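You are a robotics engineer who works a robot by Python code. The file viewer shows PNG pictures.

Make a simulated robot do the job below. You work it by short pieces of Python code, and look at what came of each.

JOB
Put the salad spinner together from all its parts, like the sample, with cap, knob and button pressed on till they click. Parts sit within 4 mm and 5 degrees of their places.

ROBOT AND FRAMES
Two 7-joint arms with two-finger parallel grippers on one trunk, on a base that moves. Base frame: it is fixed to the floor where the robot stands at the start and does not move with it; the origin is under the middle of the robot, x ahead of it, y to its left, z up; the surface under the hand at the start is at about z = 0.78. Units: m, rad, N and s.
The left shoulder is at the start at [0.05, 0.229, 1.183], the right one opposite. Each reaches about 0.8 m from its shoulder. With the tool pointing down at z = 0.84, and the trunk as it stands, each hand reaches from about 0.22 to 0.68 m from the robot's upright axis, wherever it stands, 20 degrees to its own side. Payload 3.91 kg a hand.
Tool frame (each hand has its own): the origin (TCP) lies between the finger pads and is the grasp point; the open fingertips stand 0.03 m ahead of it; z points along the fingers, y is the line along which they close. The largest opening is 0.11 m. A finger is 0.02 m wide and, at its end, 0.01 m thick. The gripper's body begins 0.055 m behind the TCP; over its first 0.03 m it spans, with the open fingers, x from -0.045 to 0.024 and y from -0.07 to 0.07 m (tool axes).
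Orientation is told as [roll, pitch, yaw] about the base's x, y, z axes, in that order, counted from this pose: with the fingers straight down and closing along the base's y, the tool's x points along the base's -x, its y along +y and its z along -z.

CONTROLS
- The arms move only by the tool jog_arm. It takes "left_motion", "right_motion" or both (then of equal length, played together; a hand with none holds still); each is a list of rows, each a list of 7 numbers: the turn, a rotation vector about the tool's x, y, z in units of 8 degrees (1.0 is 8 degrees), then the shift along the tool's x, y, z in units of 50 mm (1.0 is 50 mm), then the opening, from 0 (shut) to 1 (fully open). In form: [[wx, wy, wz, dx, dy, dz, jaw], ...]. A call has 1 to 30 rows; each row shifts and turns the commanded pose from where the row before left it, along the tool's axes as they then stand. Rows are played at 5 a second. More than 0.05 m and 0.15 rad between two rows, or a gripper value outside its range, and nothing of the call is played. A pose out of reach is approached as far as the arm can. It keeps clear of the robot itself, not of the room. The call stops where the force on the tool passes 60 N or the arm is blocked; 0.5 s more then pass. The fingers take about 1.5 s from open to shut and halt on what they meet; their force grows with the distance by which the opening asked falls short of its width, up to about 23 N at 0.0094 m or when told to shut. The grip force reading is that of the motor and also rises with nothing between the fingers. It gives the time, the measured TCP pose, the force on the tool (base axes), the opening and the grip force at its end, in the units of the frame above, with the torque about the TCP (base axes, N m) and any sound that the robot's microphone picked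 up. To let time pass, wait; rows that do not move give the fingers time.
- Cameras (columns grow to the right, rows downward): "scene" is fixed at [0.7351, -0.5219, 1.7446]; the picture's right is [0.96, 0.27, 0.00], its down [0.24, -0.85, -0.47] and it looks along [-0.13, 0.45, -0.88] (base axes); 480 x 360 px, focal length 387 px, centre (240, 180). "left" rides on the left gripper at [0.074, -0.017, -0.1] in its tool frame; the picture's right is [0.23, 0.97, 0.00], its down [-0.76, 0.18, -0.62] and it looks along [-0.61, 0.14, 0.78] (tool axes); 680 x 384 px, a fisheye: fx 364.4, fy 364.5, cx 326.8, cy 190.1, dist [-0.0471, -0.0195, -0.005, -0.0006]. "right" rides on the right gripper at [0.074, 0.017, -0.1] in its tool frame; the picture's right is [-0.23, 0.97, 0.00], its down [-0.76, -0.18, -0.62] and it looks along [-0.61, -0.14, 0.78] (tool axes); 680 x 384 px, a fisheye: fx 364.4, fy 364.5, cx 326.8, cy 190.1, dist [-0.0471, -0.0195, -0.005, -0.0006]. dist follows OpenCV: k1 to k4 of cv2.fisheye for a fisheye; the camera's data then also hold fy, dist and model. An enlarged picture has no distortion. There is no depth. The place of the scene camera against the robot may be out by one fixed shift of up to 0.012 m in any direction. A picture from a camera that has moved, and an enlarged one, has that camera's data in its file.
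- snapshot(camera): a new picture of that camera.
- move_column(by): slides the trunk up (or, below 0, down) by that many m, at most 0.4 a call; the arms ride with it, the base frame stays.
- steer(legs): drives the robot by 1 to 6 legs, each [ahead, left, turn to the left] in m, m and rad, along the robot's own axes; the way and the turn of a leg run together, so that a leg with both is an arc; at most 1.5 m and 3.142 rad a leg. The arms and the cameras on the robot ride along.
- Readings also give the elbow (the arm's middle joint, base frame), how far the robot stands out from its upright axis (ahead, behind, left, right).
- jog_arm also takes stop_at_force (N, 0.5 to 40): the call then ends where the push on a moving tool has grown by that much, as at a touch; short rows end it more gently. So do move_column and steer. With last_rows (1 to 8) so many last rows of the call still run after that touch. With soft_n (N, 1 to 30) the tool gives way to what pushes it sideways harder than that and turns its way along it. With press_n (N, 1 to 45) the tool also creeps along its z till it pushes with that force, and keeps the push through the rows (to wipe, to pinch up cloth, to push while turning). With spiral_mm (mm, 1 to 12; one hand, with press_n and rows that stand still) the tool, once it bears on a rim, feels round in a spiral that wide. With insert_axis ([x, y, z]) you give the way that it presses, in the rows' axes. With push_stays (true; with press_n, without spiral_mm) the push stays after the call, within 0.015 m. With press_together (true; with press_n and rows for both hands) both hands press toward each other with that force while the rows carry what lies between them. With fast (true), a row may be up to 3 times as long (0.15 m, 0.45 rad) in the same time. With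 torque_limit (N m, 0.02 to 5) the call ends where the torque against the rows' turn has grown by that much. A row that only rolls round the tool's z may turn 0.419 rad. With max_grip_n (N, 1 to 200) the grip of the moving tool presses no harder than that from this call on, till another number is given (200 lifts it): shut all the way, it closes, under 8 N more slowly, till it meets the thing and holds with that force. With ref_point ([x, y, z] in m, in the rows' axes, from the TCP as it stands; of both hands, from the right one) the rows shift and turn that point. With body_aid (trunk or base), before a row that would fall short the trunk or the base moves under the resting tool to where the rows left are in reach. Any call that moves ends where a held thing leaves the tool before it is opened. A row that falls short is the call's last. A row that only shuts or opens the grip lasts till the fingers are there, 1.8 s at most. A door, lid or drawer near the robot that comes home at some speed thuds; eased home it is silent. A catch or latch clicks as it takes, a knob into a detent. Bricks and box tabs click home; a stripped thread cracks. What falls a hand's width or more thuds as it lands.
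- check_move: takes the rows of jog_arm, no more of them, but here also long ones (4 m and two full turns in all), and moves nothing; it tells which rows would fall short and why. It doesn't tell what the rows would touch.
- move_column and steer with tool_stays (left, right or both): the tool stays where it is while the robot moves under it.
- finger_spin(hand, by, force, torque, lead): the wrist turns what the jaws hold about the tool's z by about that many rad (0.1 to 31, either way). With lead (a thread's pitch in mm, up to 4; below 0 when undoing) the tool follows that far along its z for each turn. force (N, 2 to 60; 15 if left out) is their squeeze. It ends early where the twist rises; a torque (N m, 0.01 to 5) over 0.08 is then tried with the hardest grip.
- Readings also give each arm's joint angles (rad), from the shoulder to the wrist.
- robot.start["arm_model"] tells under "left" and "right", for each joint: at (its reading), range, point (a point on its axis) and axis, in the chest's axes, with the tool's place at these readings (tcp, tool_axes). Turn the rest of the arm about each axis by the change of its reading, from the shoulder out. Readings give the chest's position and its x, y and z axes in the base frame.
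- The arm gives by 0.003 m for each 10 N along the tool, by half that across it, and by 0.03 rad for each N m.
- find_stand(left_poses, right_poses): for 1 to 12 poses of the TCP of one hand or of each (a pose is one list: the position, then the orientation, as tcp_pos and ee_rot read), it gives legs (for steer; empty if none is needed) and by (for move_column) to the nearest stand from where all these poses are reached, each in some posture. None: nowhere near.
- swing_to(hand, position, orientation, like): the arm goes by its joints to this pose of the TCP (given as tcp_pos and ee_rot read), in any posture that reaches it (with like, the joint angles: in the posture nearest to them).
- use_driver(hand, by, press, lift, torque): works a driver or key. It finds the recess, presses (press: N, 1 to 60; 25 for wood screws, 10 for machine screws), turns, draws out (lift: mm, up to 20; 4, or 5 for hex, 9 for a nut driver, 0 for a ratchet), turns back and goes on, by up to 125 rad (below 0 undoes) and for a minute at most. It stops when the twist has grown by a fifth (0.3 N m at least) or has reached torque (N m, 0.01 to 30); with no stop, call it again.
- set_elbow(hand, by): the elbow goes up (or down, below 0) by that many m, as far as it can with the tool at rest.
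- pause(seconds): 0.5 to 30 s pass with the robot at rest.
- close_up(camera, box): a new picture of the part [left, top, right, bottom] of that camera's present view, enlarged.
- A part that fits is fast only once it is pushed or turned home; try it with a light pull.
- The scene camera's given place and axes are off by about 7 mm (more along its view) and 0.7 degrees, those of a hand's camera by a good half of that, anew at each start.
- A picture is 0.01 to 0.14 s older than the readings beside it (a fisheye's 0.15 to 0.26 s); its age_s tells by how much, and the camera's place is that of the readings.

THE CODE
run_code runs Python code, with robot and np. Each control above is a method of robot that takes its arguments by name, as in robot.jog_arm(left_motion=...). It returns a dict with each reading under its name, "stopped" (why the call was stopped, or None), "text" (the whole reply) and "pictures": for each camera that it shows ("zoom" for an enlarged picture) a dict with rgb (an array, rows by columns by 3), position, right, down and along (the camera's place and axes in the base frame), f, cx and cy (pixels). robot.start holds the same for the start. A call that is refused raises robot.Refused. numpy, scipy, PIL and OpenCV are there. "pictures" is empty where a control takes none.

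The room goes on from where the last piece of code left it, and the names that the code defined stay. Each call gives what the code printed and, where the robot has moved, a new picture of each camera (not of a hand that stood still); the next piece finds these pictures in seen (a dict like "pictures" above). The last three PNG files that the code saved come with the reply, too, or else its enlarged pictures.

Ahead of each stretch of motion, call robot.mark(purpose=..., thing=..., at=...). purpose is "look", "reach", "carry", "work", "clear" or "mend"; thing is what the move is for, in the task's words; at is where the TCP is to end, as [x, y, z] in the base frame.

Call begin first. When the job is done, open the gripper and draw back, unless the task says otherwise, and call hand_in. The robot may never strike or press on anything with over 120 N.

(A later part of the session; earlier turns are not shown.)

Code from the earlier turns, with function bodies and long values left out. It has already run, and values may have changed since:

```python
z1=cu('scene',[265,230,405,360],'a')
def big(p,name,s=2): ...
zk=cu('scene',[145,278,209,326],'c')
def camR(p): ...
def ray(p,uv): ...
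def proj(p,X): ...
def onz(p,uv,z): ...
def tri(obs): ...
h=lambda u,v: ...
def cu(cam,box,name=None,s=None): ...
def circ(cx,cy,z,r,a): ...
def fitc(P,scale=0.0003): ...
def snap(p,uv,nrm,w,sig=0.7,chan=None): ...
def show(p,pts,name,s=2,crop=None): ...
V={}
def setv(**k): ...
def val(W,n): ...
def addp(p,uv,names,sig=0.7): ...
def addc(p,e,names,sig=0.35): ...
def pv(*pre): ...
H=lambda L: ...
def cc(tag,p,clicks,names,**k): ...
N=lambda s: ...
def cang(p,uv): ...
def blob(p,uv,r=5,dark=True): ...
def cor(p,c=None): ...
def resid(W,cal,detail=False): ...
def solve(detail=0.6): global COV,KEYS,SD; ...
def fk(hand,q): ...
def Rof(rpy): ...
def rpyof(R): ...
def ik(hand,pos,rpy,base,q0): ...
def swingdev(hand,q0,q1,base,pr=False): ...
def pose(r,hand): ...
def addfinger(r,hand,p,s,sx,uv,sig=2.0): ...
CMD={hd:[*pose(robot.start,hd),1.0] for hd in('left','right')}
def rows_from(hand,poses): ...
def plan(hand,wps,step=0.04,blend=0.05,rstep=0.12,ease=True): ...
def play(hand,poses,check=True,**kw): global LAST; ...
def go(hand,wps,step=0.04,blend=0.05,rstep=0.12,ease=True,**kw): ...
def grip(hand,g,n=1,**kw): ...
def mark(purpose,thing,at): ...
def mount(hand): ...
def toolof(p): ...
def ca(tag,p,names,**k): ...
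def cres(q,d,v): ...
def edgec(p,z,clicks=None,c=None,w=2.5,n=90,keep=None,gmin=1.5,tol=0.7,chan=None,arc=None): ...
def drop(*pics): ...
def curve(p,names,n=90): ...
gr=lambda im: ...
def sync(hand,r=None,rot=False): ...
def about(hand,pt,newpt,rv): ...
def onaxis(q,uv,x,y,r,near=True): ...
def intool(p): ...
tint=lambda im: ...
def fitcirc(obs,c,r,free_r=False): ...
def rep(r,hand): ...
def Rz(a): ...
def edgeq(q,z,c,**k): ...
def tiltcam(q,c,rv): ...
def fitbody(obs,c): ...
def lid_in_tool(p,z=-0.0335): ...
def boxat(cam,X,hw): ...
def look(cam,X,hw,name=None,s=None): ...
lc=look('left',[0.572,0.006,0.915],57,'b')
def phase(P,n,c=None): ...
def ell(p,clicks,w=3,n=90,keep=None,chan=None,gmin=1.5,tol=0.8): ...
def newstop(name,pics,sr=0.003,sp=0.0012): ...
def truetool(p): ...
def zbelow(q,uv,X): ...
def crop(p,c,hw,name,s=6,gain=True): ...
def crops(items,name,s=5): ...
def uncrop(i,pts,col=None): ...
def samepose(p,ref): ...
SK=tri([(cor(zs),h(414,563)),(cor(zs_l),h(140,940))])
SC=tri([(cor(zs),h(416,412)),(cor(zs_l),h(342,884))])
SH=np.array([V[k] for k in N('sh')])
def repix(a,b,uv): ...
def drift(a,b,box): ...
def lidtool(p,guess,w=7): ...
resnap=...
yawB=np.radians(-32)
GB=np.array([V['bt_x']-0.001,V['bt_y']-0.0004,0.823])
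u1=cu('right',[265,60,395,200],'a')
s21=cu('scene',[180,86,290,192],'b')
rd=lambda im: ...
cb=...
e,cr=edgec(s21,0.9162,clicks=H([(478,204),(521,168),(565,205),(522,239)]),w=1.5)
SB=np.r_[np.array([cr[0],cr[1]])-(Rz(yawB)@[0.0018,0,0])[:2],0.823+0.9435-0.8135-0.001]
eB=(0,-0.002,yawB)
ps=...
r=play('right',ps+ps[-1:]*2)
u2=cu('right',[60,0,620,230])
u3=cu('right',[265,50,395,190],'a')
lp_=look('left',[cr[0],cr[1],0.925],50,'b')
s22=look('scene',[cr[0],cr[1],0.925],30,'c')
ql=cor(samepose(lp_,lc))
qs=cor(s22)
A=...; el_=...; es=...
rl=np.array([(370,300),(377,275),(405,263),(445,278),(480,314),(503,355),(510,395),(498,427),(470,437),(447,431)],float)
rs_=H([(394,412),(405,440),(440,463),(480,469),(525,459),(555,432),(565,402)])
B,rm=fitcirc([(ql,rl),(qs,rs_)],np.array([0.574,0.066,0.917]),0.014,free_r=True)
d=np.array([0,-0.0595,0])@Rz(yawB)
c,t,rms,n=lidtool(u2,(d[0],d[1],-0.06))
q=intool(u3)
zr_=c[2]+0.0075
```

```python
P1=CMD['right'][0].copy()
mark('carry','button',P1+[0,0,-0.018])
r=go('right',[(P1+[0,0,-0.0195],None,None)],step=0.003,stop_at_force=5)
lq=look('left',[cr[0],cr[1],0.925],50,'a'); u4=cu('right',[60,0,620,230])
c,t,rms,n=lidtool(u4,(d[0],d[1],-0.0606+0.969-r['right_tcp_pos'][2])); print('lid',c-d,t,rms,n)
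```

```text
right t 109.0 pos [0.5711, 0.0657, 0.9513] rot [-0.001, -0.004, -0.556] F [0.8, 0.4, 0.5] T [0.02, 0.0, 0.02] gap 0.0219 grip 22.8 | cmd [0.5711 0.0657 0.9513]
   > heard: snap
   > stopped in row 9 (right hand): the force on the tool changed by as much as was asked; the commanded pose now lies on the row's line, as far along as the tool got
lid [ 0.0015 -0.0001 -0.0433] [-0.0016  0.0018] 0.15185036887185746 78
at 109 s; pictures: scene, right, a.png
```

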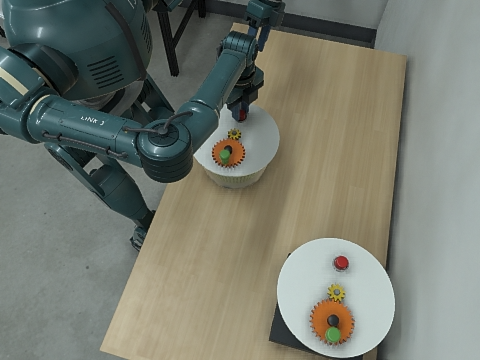

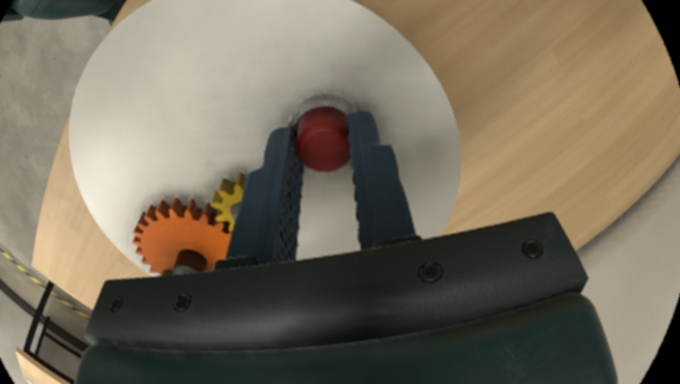

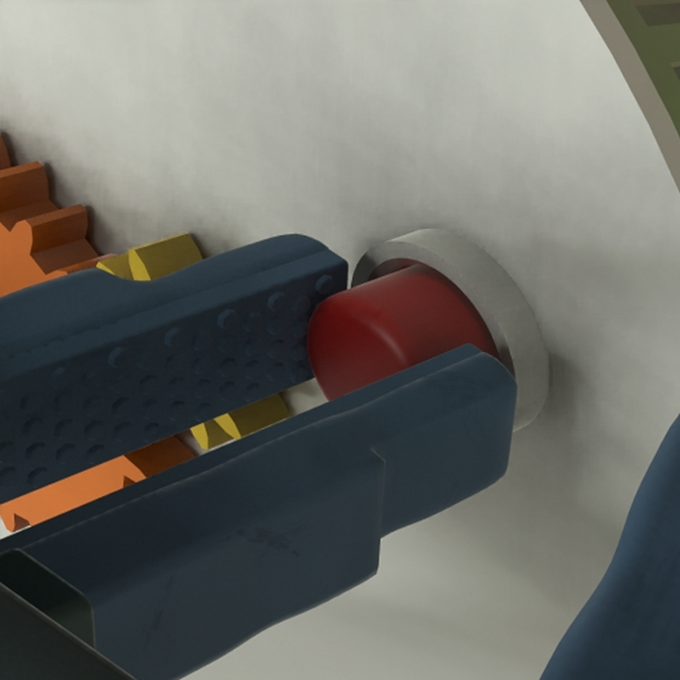

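```python
CMD['right'][1]=Rof(eB); CMD['right'][0][:2]=P1[:2]
P=CMD['right'][0].copy()
mark('work','button',P+[0,0,0.003])
ps=plan('right',[(P+[0,0,0.003],None,None)],step=0.0016,ease=False)
r=play('right',ps+ps[-1:]*2)
u4=cu('right',[60,0,620,230]); c,t,rms,n=lidtool(u4,(d[0],d[1],-0.0435)); print('lid',c-d,t,rms,n)
```

```text
right t 109.8 pos [0.5712, 0.0655, 0.9547] rot [0.003, -0.002, -0.558] F [0.53, 0.31, -2.37] T [0.14, -0.01, 0.0] gap 0.0219 grip 22.8 | cmd [0.5719 0.0664 0.9543]
lid [ 0.0012 -0.0001 -0.0439] [0.0038 0.0129] 0.19098333889425076 73
at 110 s; pictures: scene, 300_zoom.png
```

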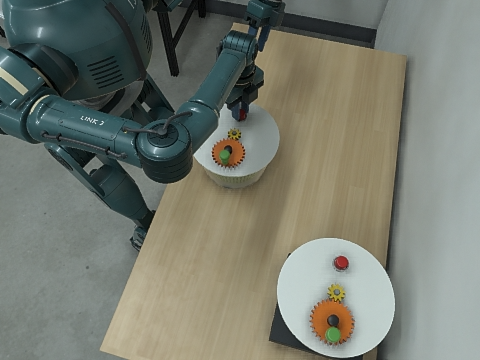

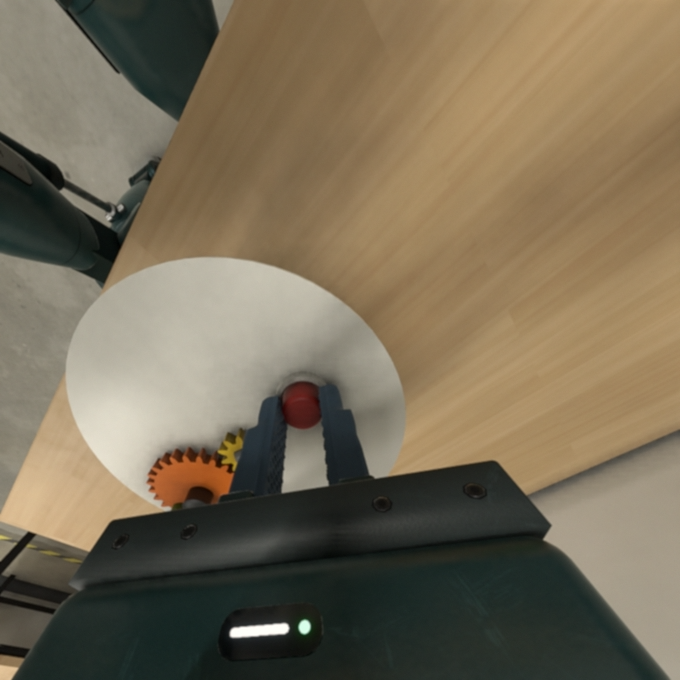

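```python
P=CMD['right'][0]+[0,0,-0.0037]; END=np.array([0.51,-0.27,1.05])
mark('clear','button',END)
r=play('right',[(P+[0,0,0.0015],CMD['right'][1],0),(P,CMD['right'][1],0),(P,CMD['right'][1],0),(P,CMD['right'][1],0.036/0.11)],check=False)
ps=plan('right',[(P+[0,0,0.085],None,0.045),(END,(0,0,-0.45),0.11)],blend=0.04,step=0.034)
r=play('right',ps+ps[-1:]*2)
sF=cu('scene',[180,86,290,192],'a')
lF=look('left',[0.573,-0.005,0.925],68,'b'); lW=cu('left',[70,0,300,215],'c')
e,c=edgec(sF,V['L_z'],c=(V['L_x'],V['L_y'],V['ld_r']),w=5,keep=lambda u,v:v<190,n=120); print('lid',c,fitbody([(cor(sF),e,0,V['ld_r'])],[0.573,0.006,0.91]))
e,c=edgec(sF,V['tz'],c=(V['bw_x'],V['bw_y'],V['bw_rb']),w=2,arc=(-125,-20),n=60); print('bowl foot',c,V['bw_x'],V['bw_y'],V['bw_rb'])
```

```text
right t 110.9 pos [0.5706, 0.0656, 0.9502] rot [-0.004, -0.006, -0.558] F [-0.22, 0.19, 0.64] T [-0.02, -0.01, 0.01] gap 0.0358 grip 0.1 | cmd [0.5719 0.0664 0.9506]
right t 114.4 pos [0.5086, -0.2699, 1.0491] rot [0.003, -0.002, -0.446] F [-0.11, -0.18, 0.05] T [-0.05, 0.01, -0.01] gap 0.1082 grip 0.1 | cmd [ 0.51 -0.27  1.05]
lid [0.5727 0.0058 0.1139] (array([0.5727, 0.0057, 0.9085]), array([ 0.    , -0.0004]), np.float64(0.10727381594689298))
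bowl foot [0.5719 0.0074 0.0864] 0.5723655724088871 0.005777476271383634 0.08488014702570555
at 114 s; pictures: scene, right, a.png, b.png, c.png
```

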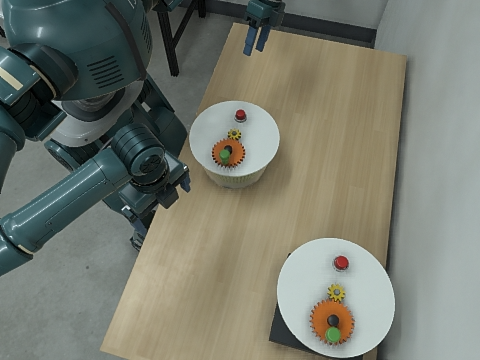

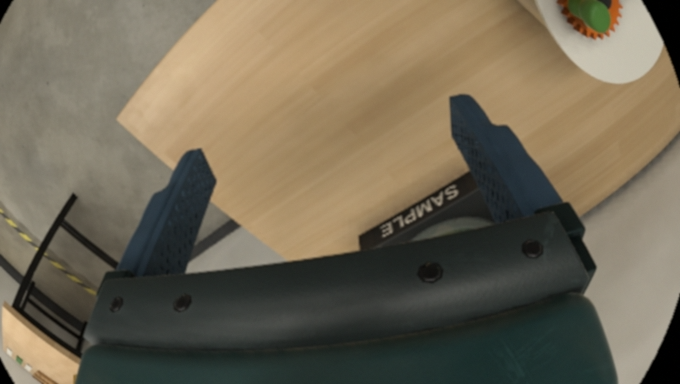

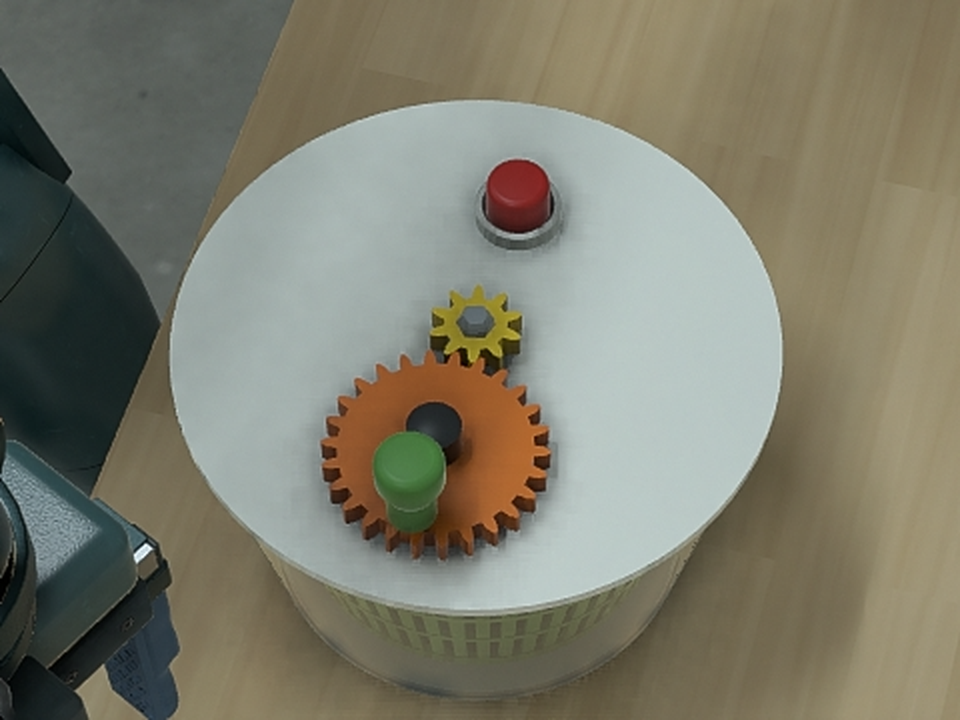

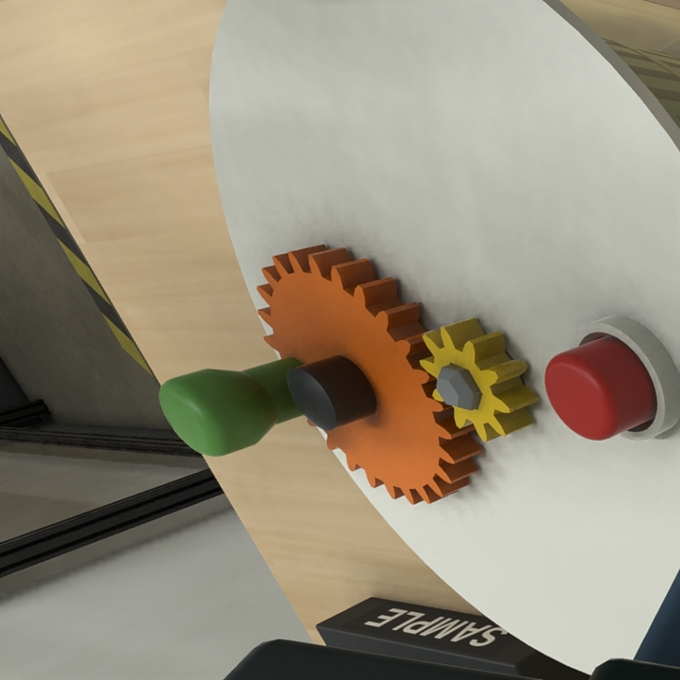

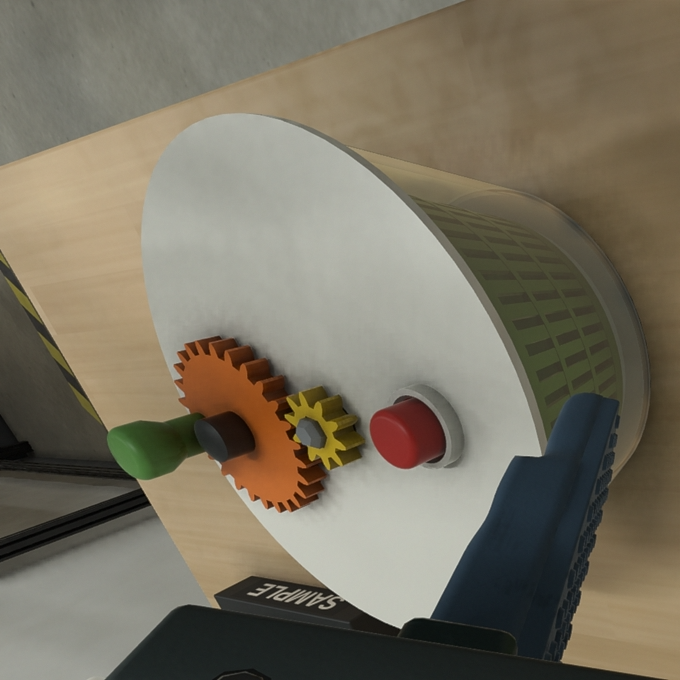

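```python
e=ell(lW,[(141,235),(235,113),(440,237),(535,405),(247,487),(380,615),(168,144),(178,378)],w=7,keep=lambda u,v:~((u>400)&(v>430))&~((u<260)&(v>385)&(v<500)))
newstop('L9',[lF,lW],0.01,0.006)
setv(F_x=.5727,F_y=.0057,F_z=.9085)
addc(lW,e,('F_x','F_y','F_z','ld_r')); ca('Fs',sF,('F_x','F_y','F_z','ld_r'),w=3,keep=lambda u,v:v<190,n=120)
for nme,a,b in [('fk',(179,418),h(408,461)),('fc',(311,398),h(433,426)),('fh',(447,387),h(475,317)),('fb',(573,398),h(518,182))]:
    X=tri([(cor(samepose(lF,lc)),a),(cor(sF),b)])[0]; setv(**dict(zip(N(nme),X))); addp(lF,a,N(nme),1.5); addp(sF,b,N(nme),0.7)
solve(6); L=np.array([V[k] for k in N('F')]); SLc=np.array([V['sh_x'],V['sh_y'],V['S_z']])
print('lid - bowl rim',L-[V['bw_x'],V['bw_y'],V['bw_zr']])
for nme,s in [('fk',SK[0]),('fc',SC[0]),('fh',SH),('fb',onz(cor(z1),(259,87),V['S_z']+0.02))]: print(nme,np.array([V[k] for k in N(nme)])-L,'sample',s-SLc)
z1b=cu('scene',[265,230,405,360]); print('sample lid now',edgec(z1b,V['S_z'],c=(V['sh_x'],V['sh_y'],V['ld_r']),w=3,keep=lambda u,v:v<0.6*u+60)[1],SLc)
rF=cu('right',[500,0,670,95],'a')
```

```text
Fs 66 [0.5727 0.0057 0.1138]
scene [-2.2  1.2  3.1 -0.3 15.5 18.2  1.2] +- [0.7 0.8 1.  1.  1.  2.6 2.2]
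left [-5.7 -0.2 -2.  -1.2 -0.5  0.8  0. ] +- [1.2 1.2 0.9 0.2 0.4 0.9 0.4]
right [ 3.6  1.7  2.6  1.6  1.5 -3.1 -0. ] +- [1.9 1.9 1.  0.3 0.5 0.9 0.5]
chi2 280.784111694901 it 2
lid - bowl rim [ 0.0004 -0.      0.0047]
fk [ 0.     -0.0845  0.0469] sample [-0.0001 -0.0833  0.0448]
fc [ 0.0003 -0.0549  0.0244] sample [ 0.     -0.0548  0.0234]
fh [-0.0008 -0.0002  0.0156] sample [0.     0.     0.0146]
fb [-0.0008  0.0595  0.021 ] sample [-0.0014  0.0597  0.02  ]
sample lid now [ 0.8729 -0.3233  0.114 ] [ 0.873  -0.3231  0.9483]
at 114 s; pictures: a.png
```

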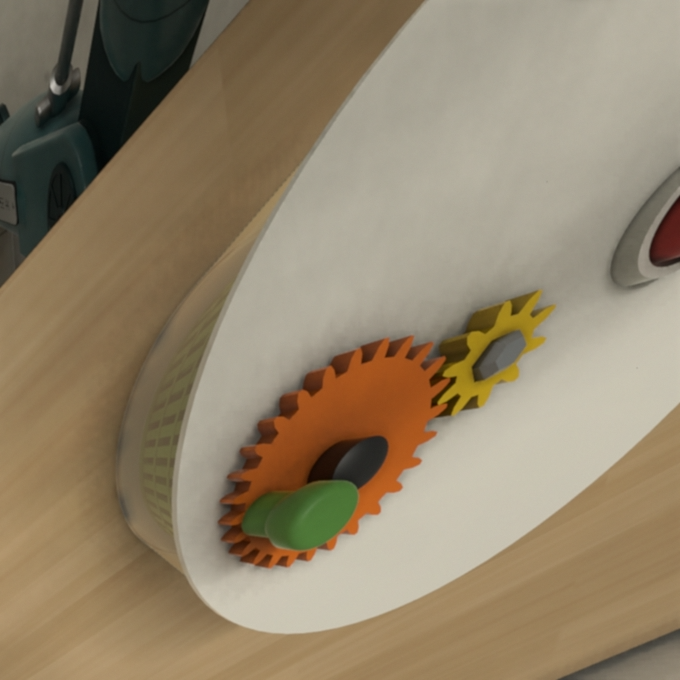

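Request:
hand_in()

```text
Handed in.
```

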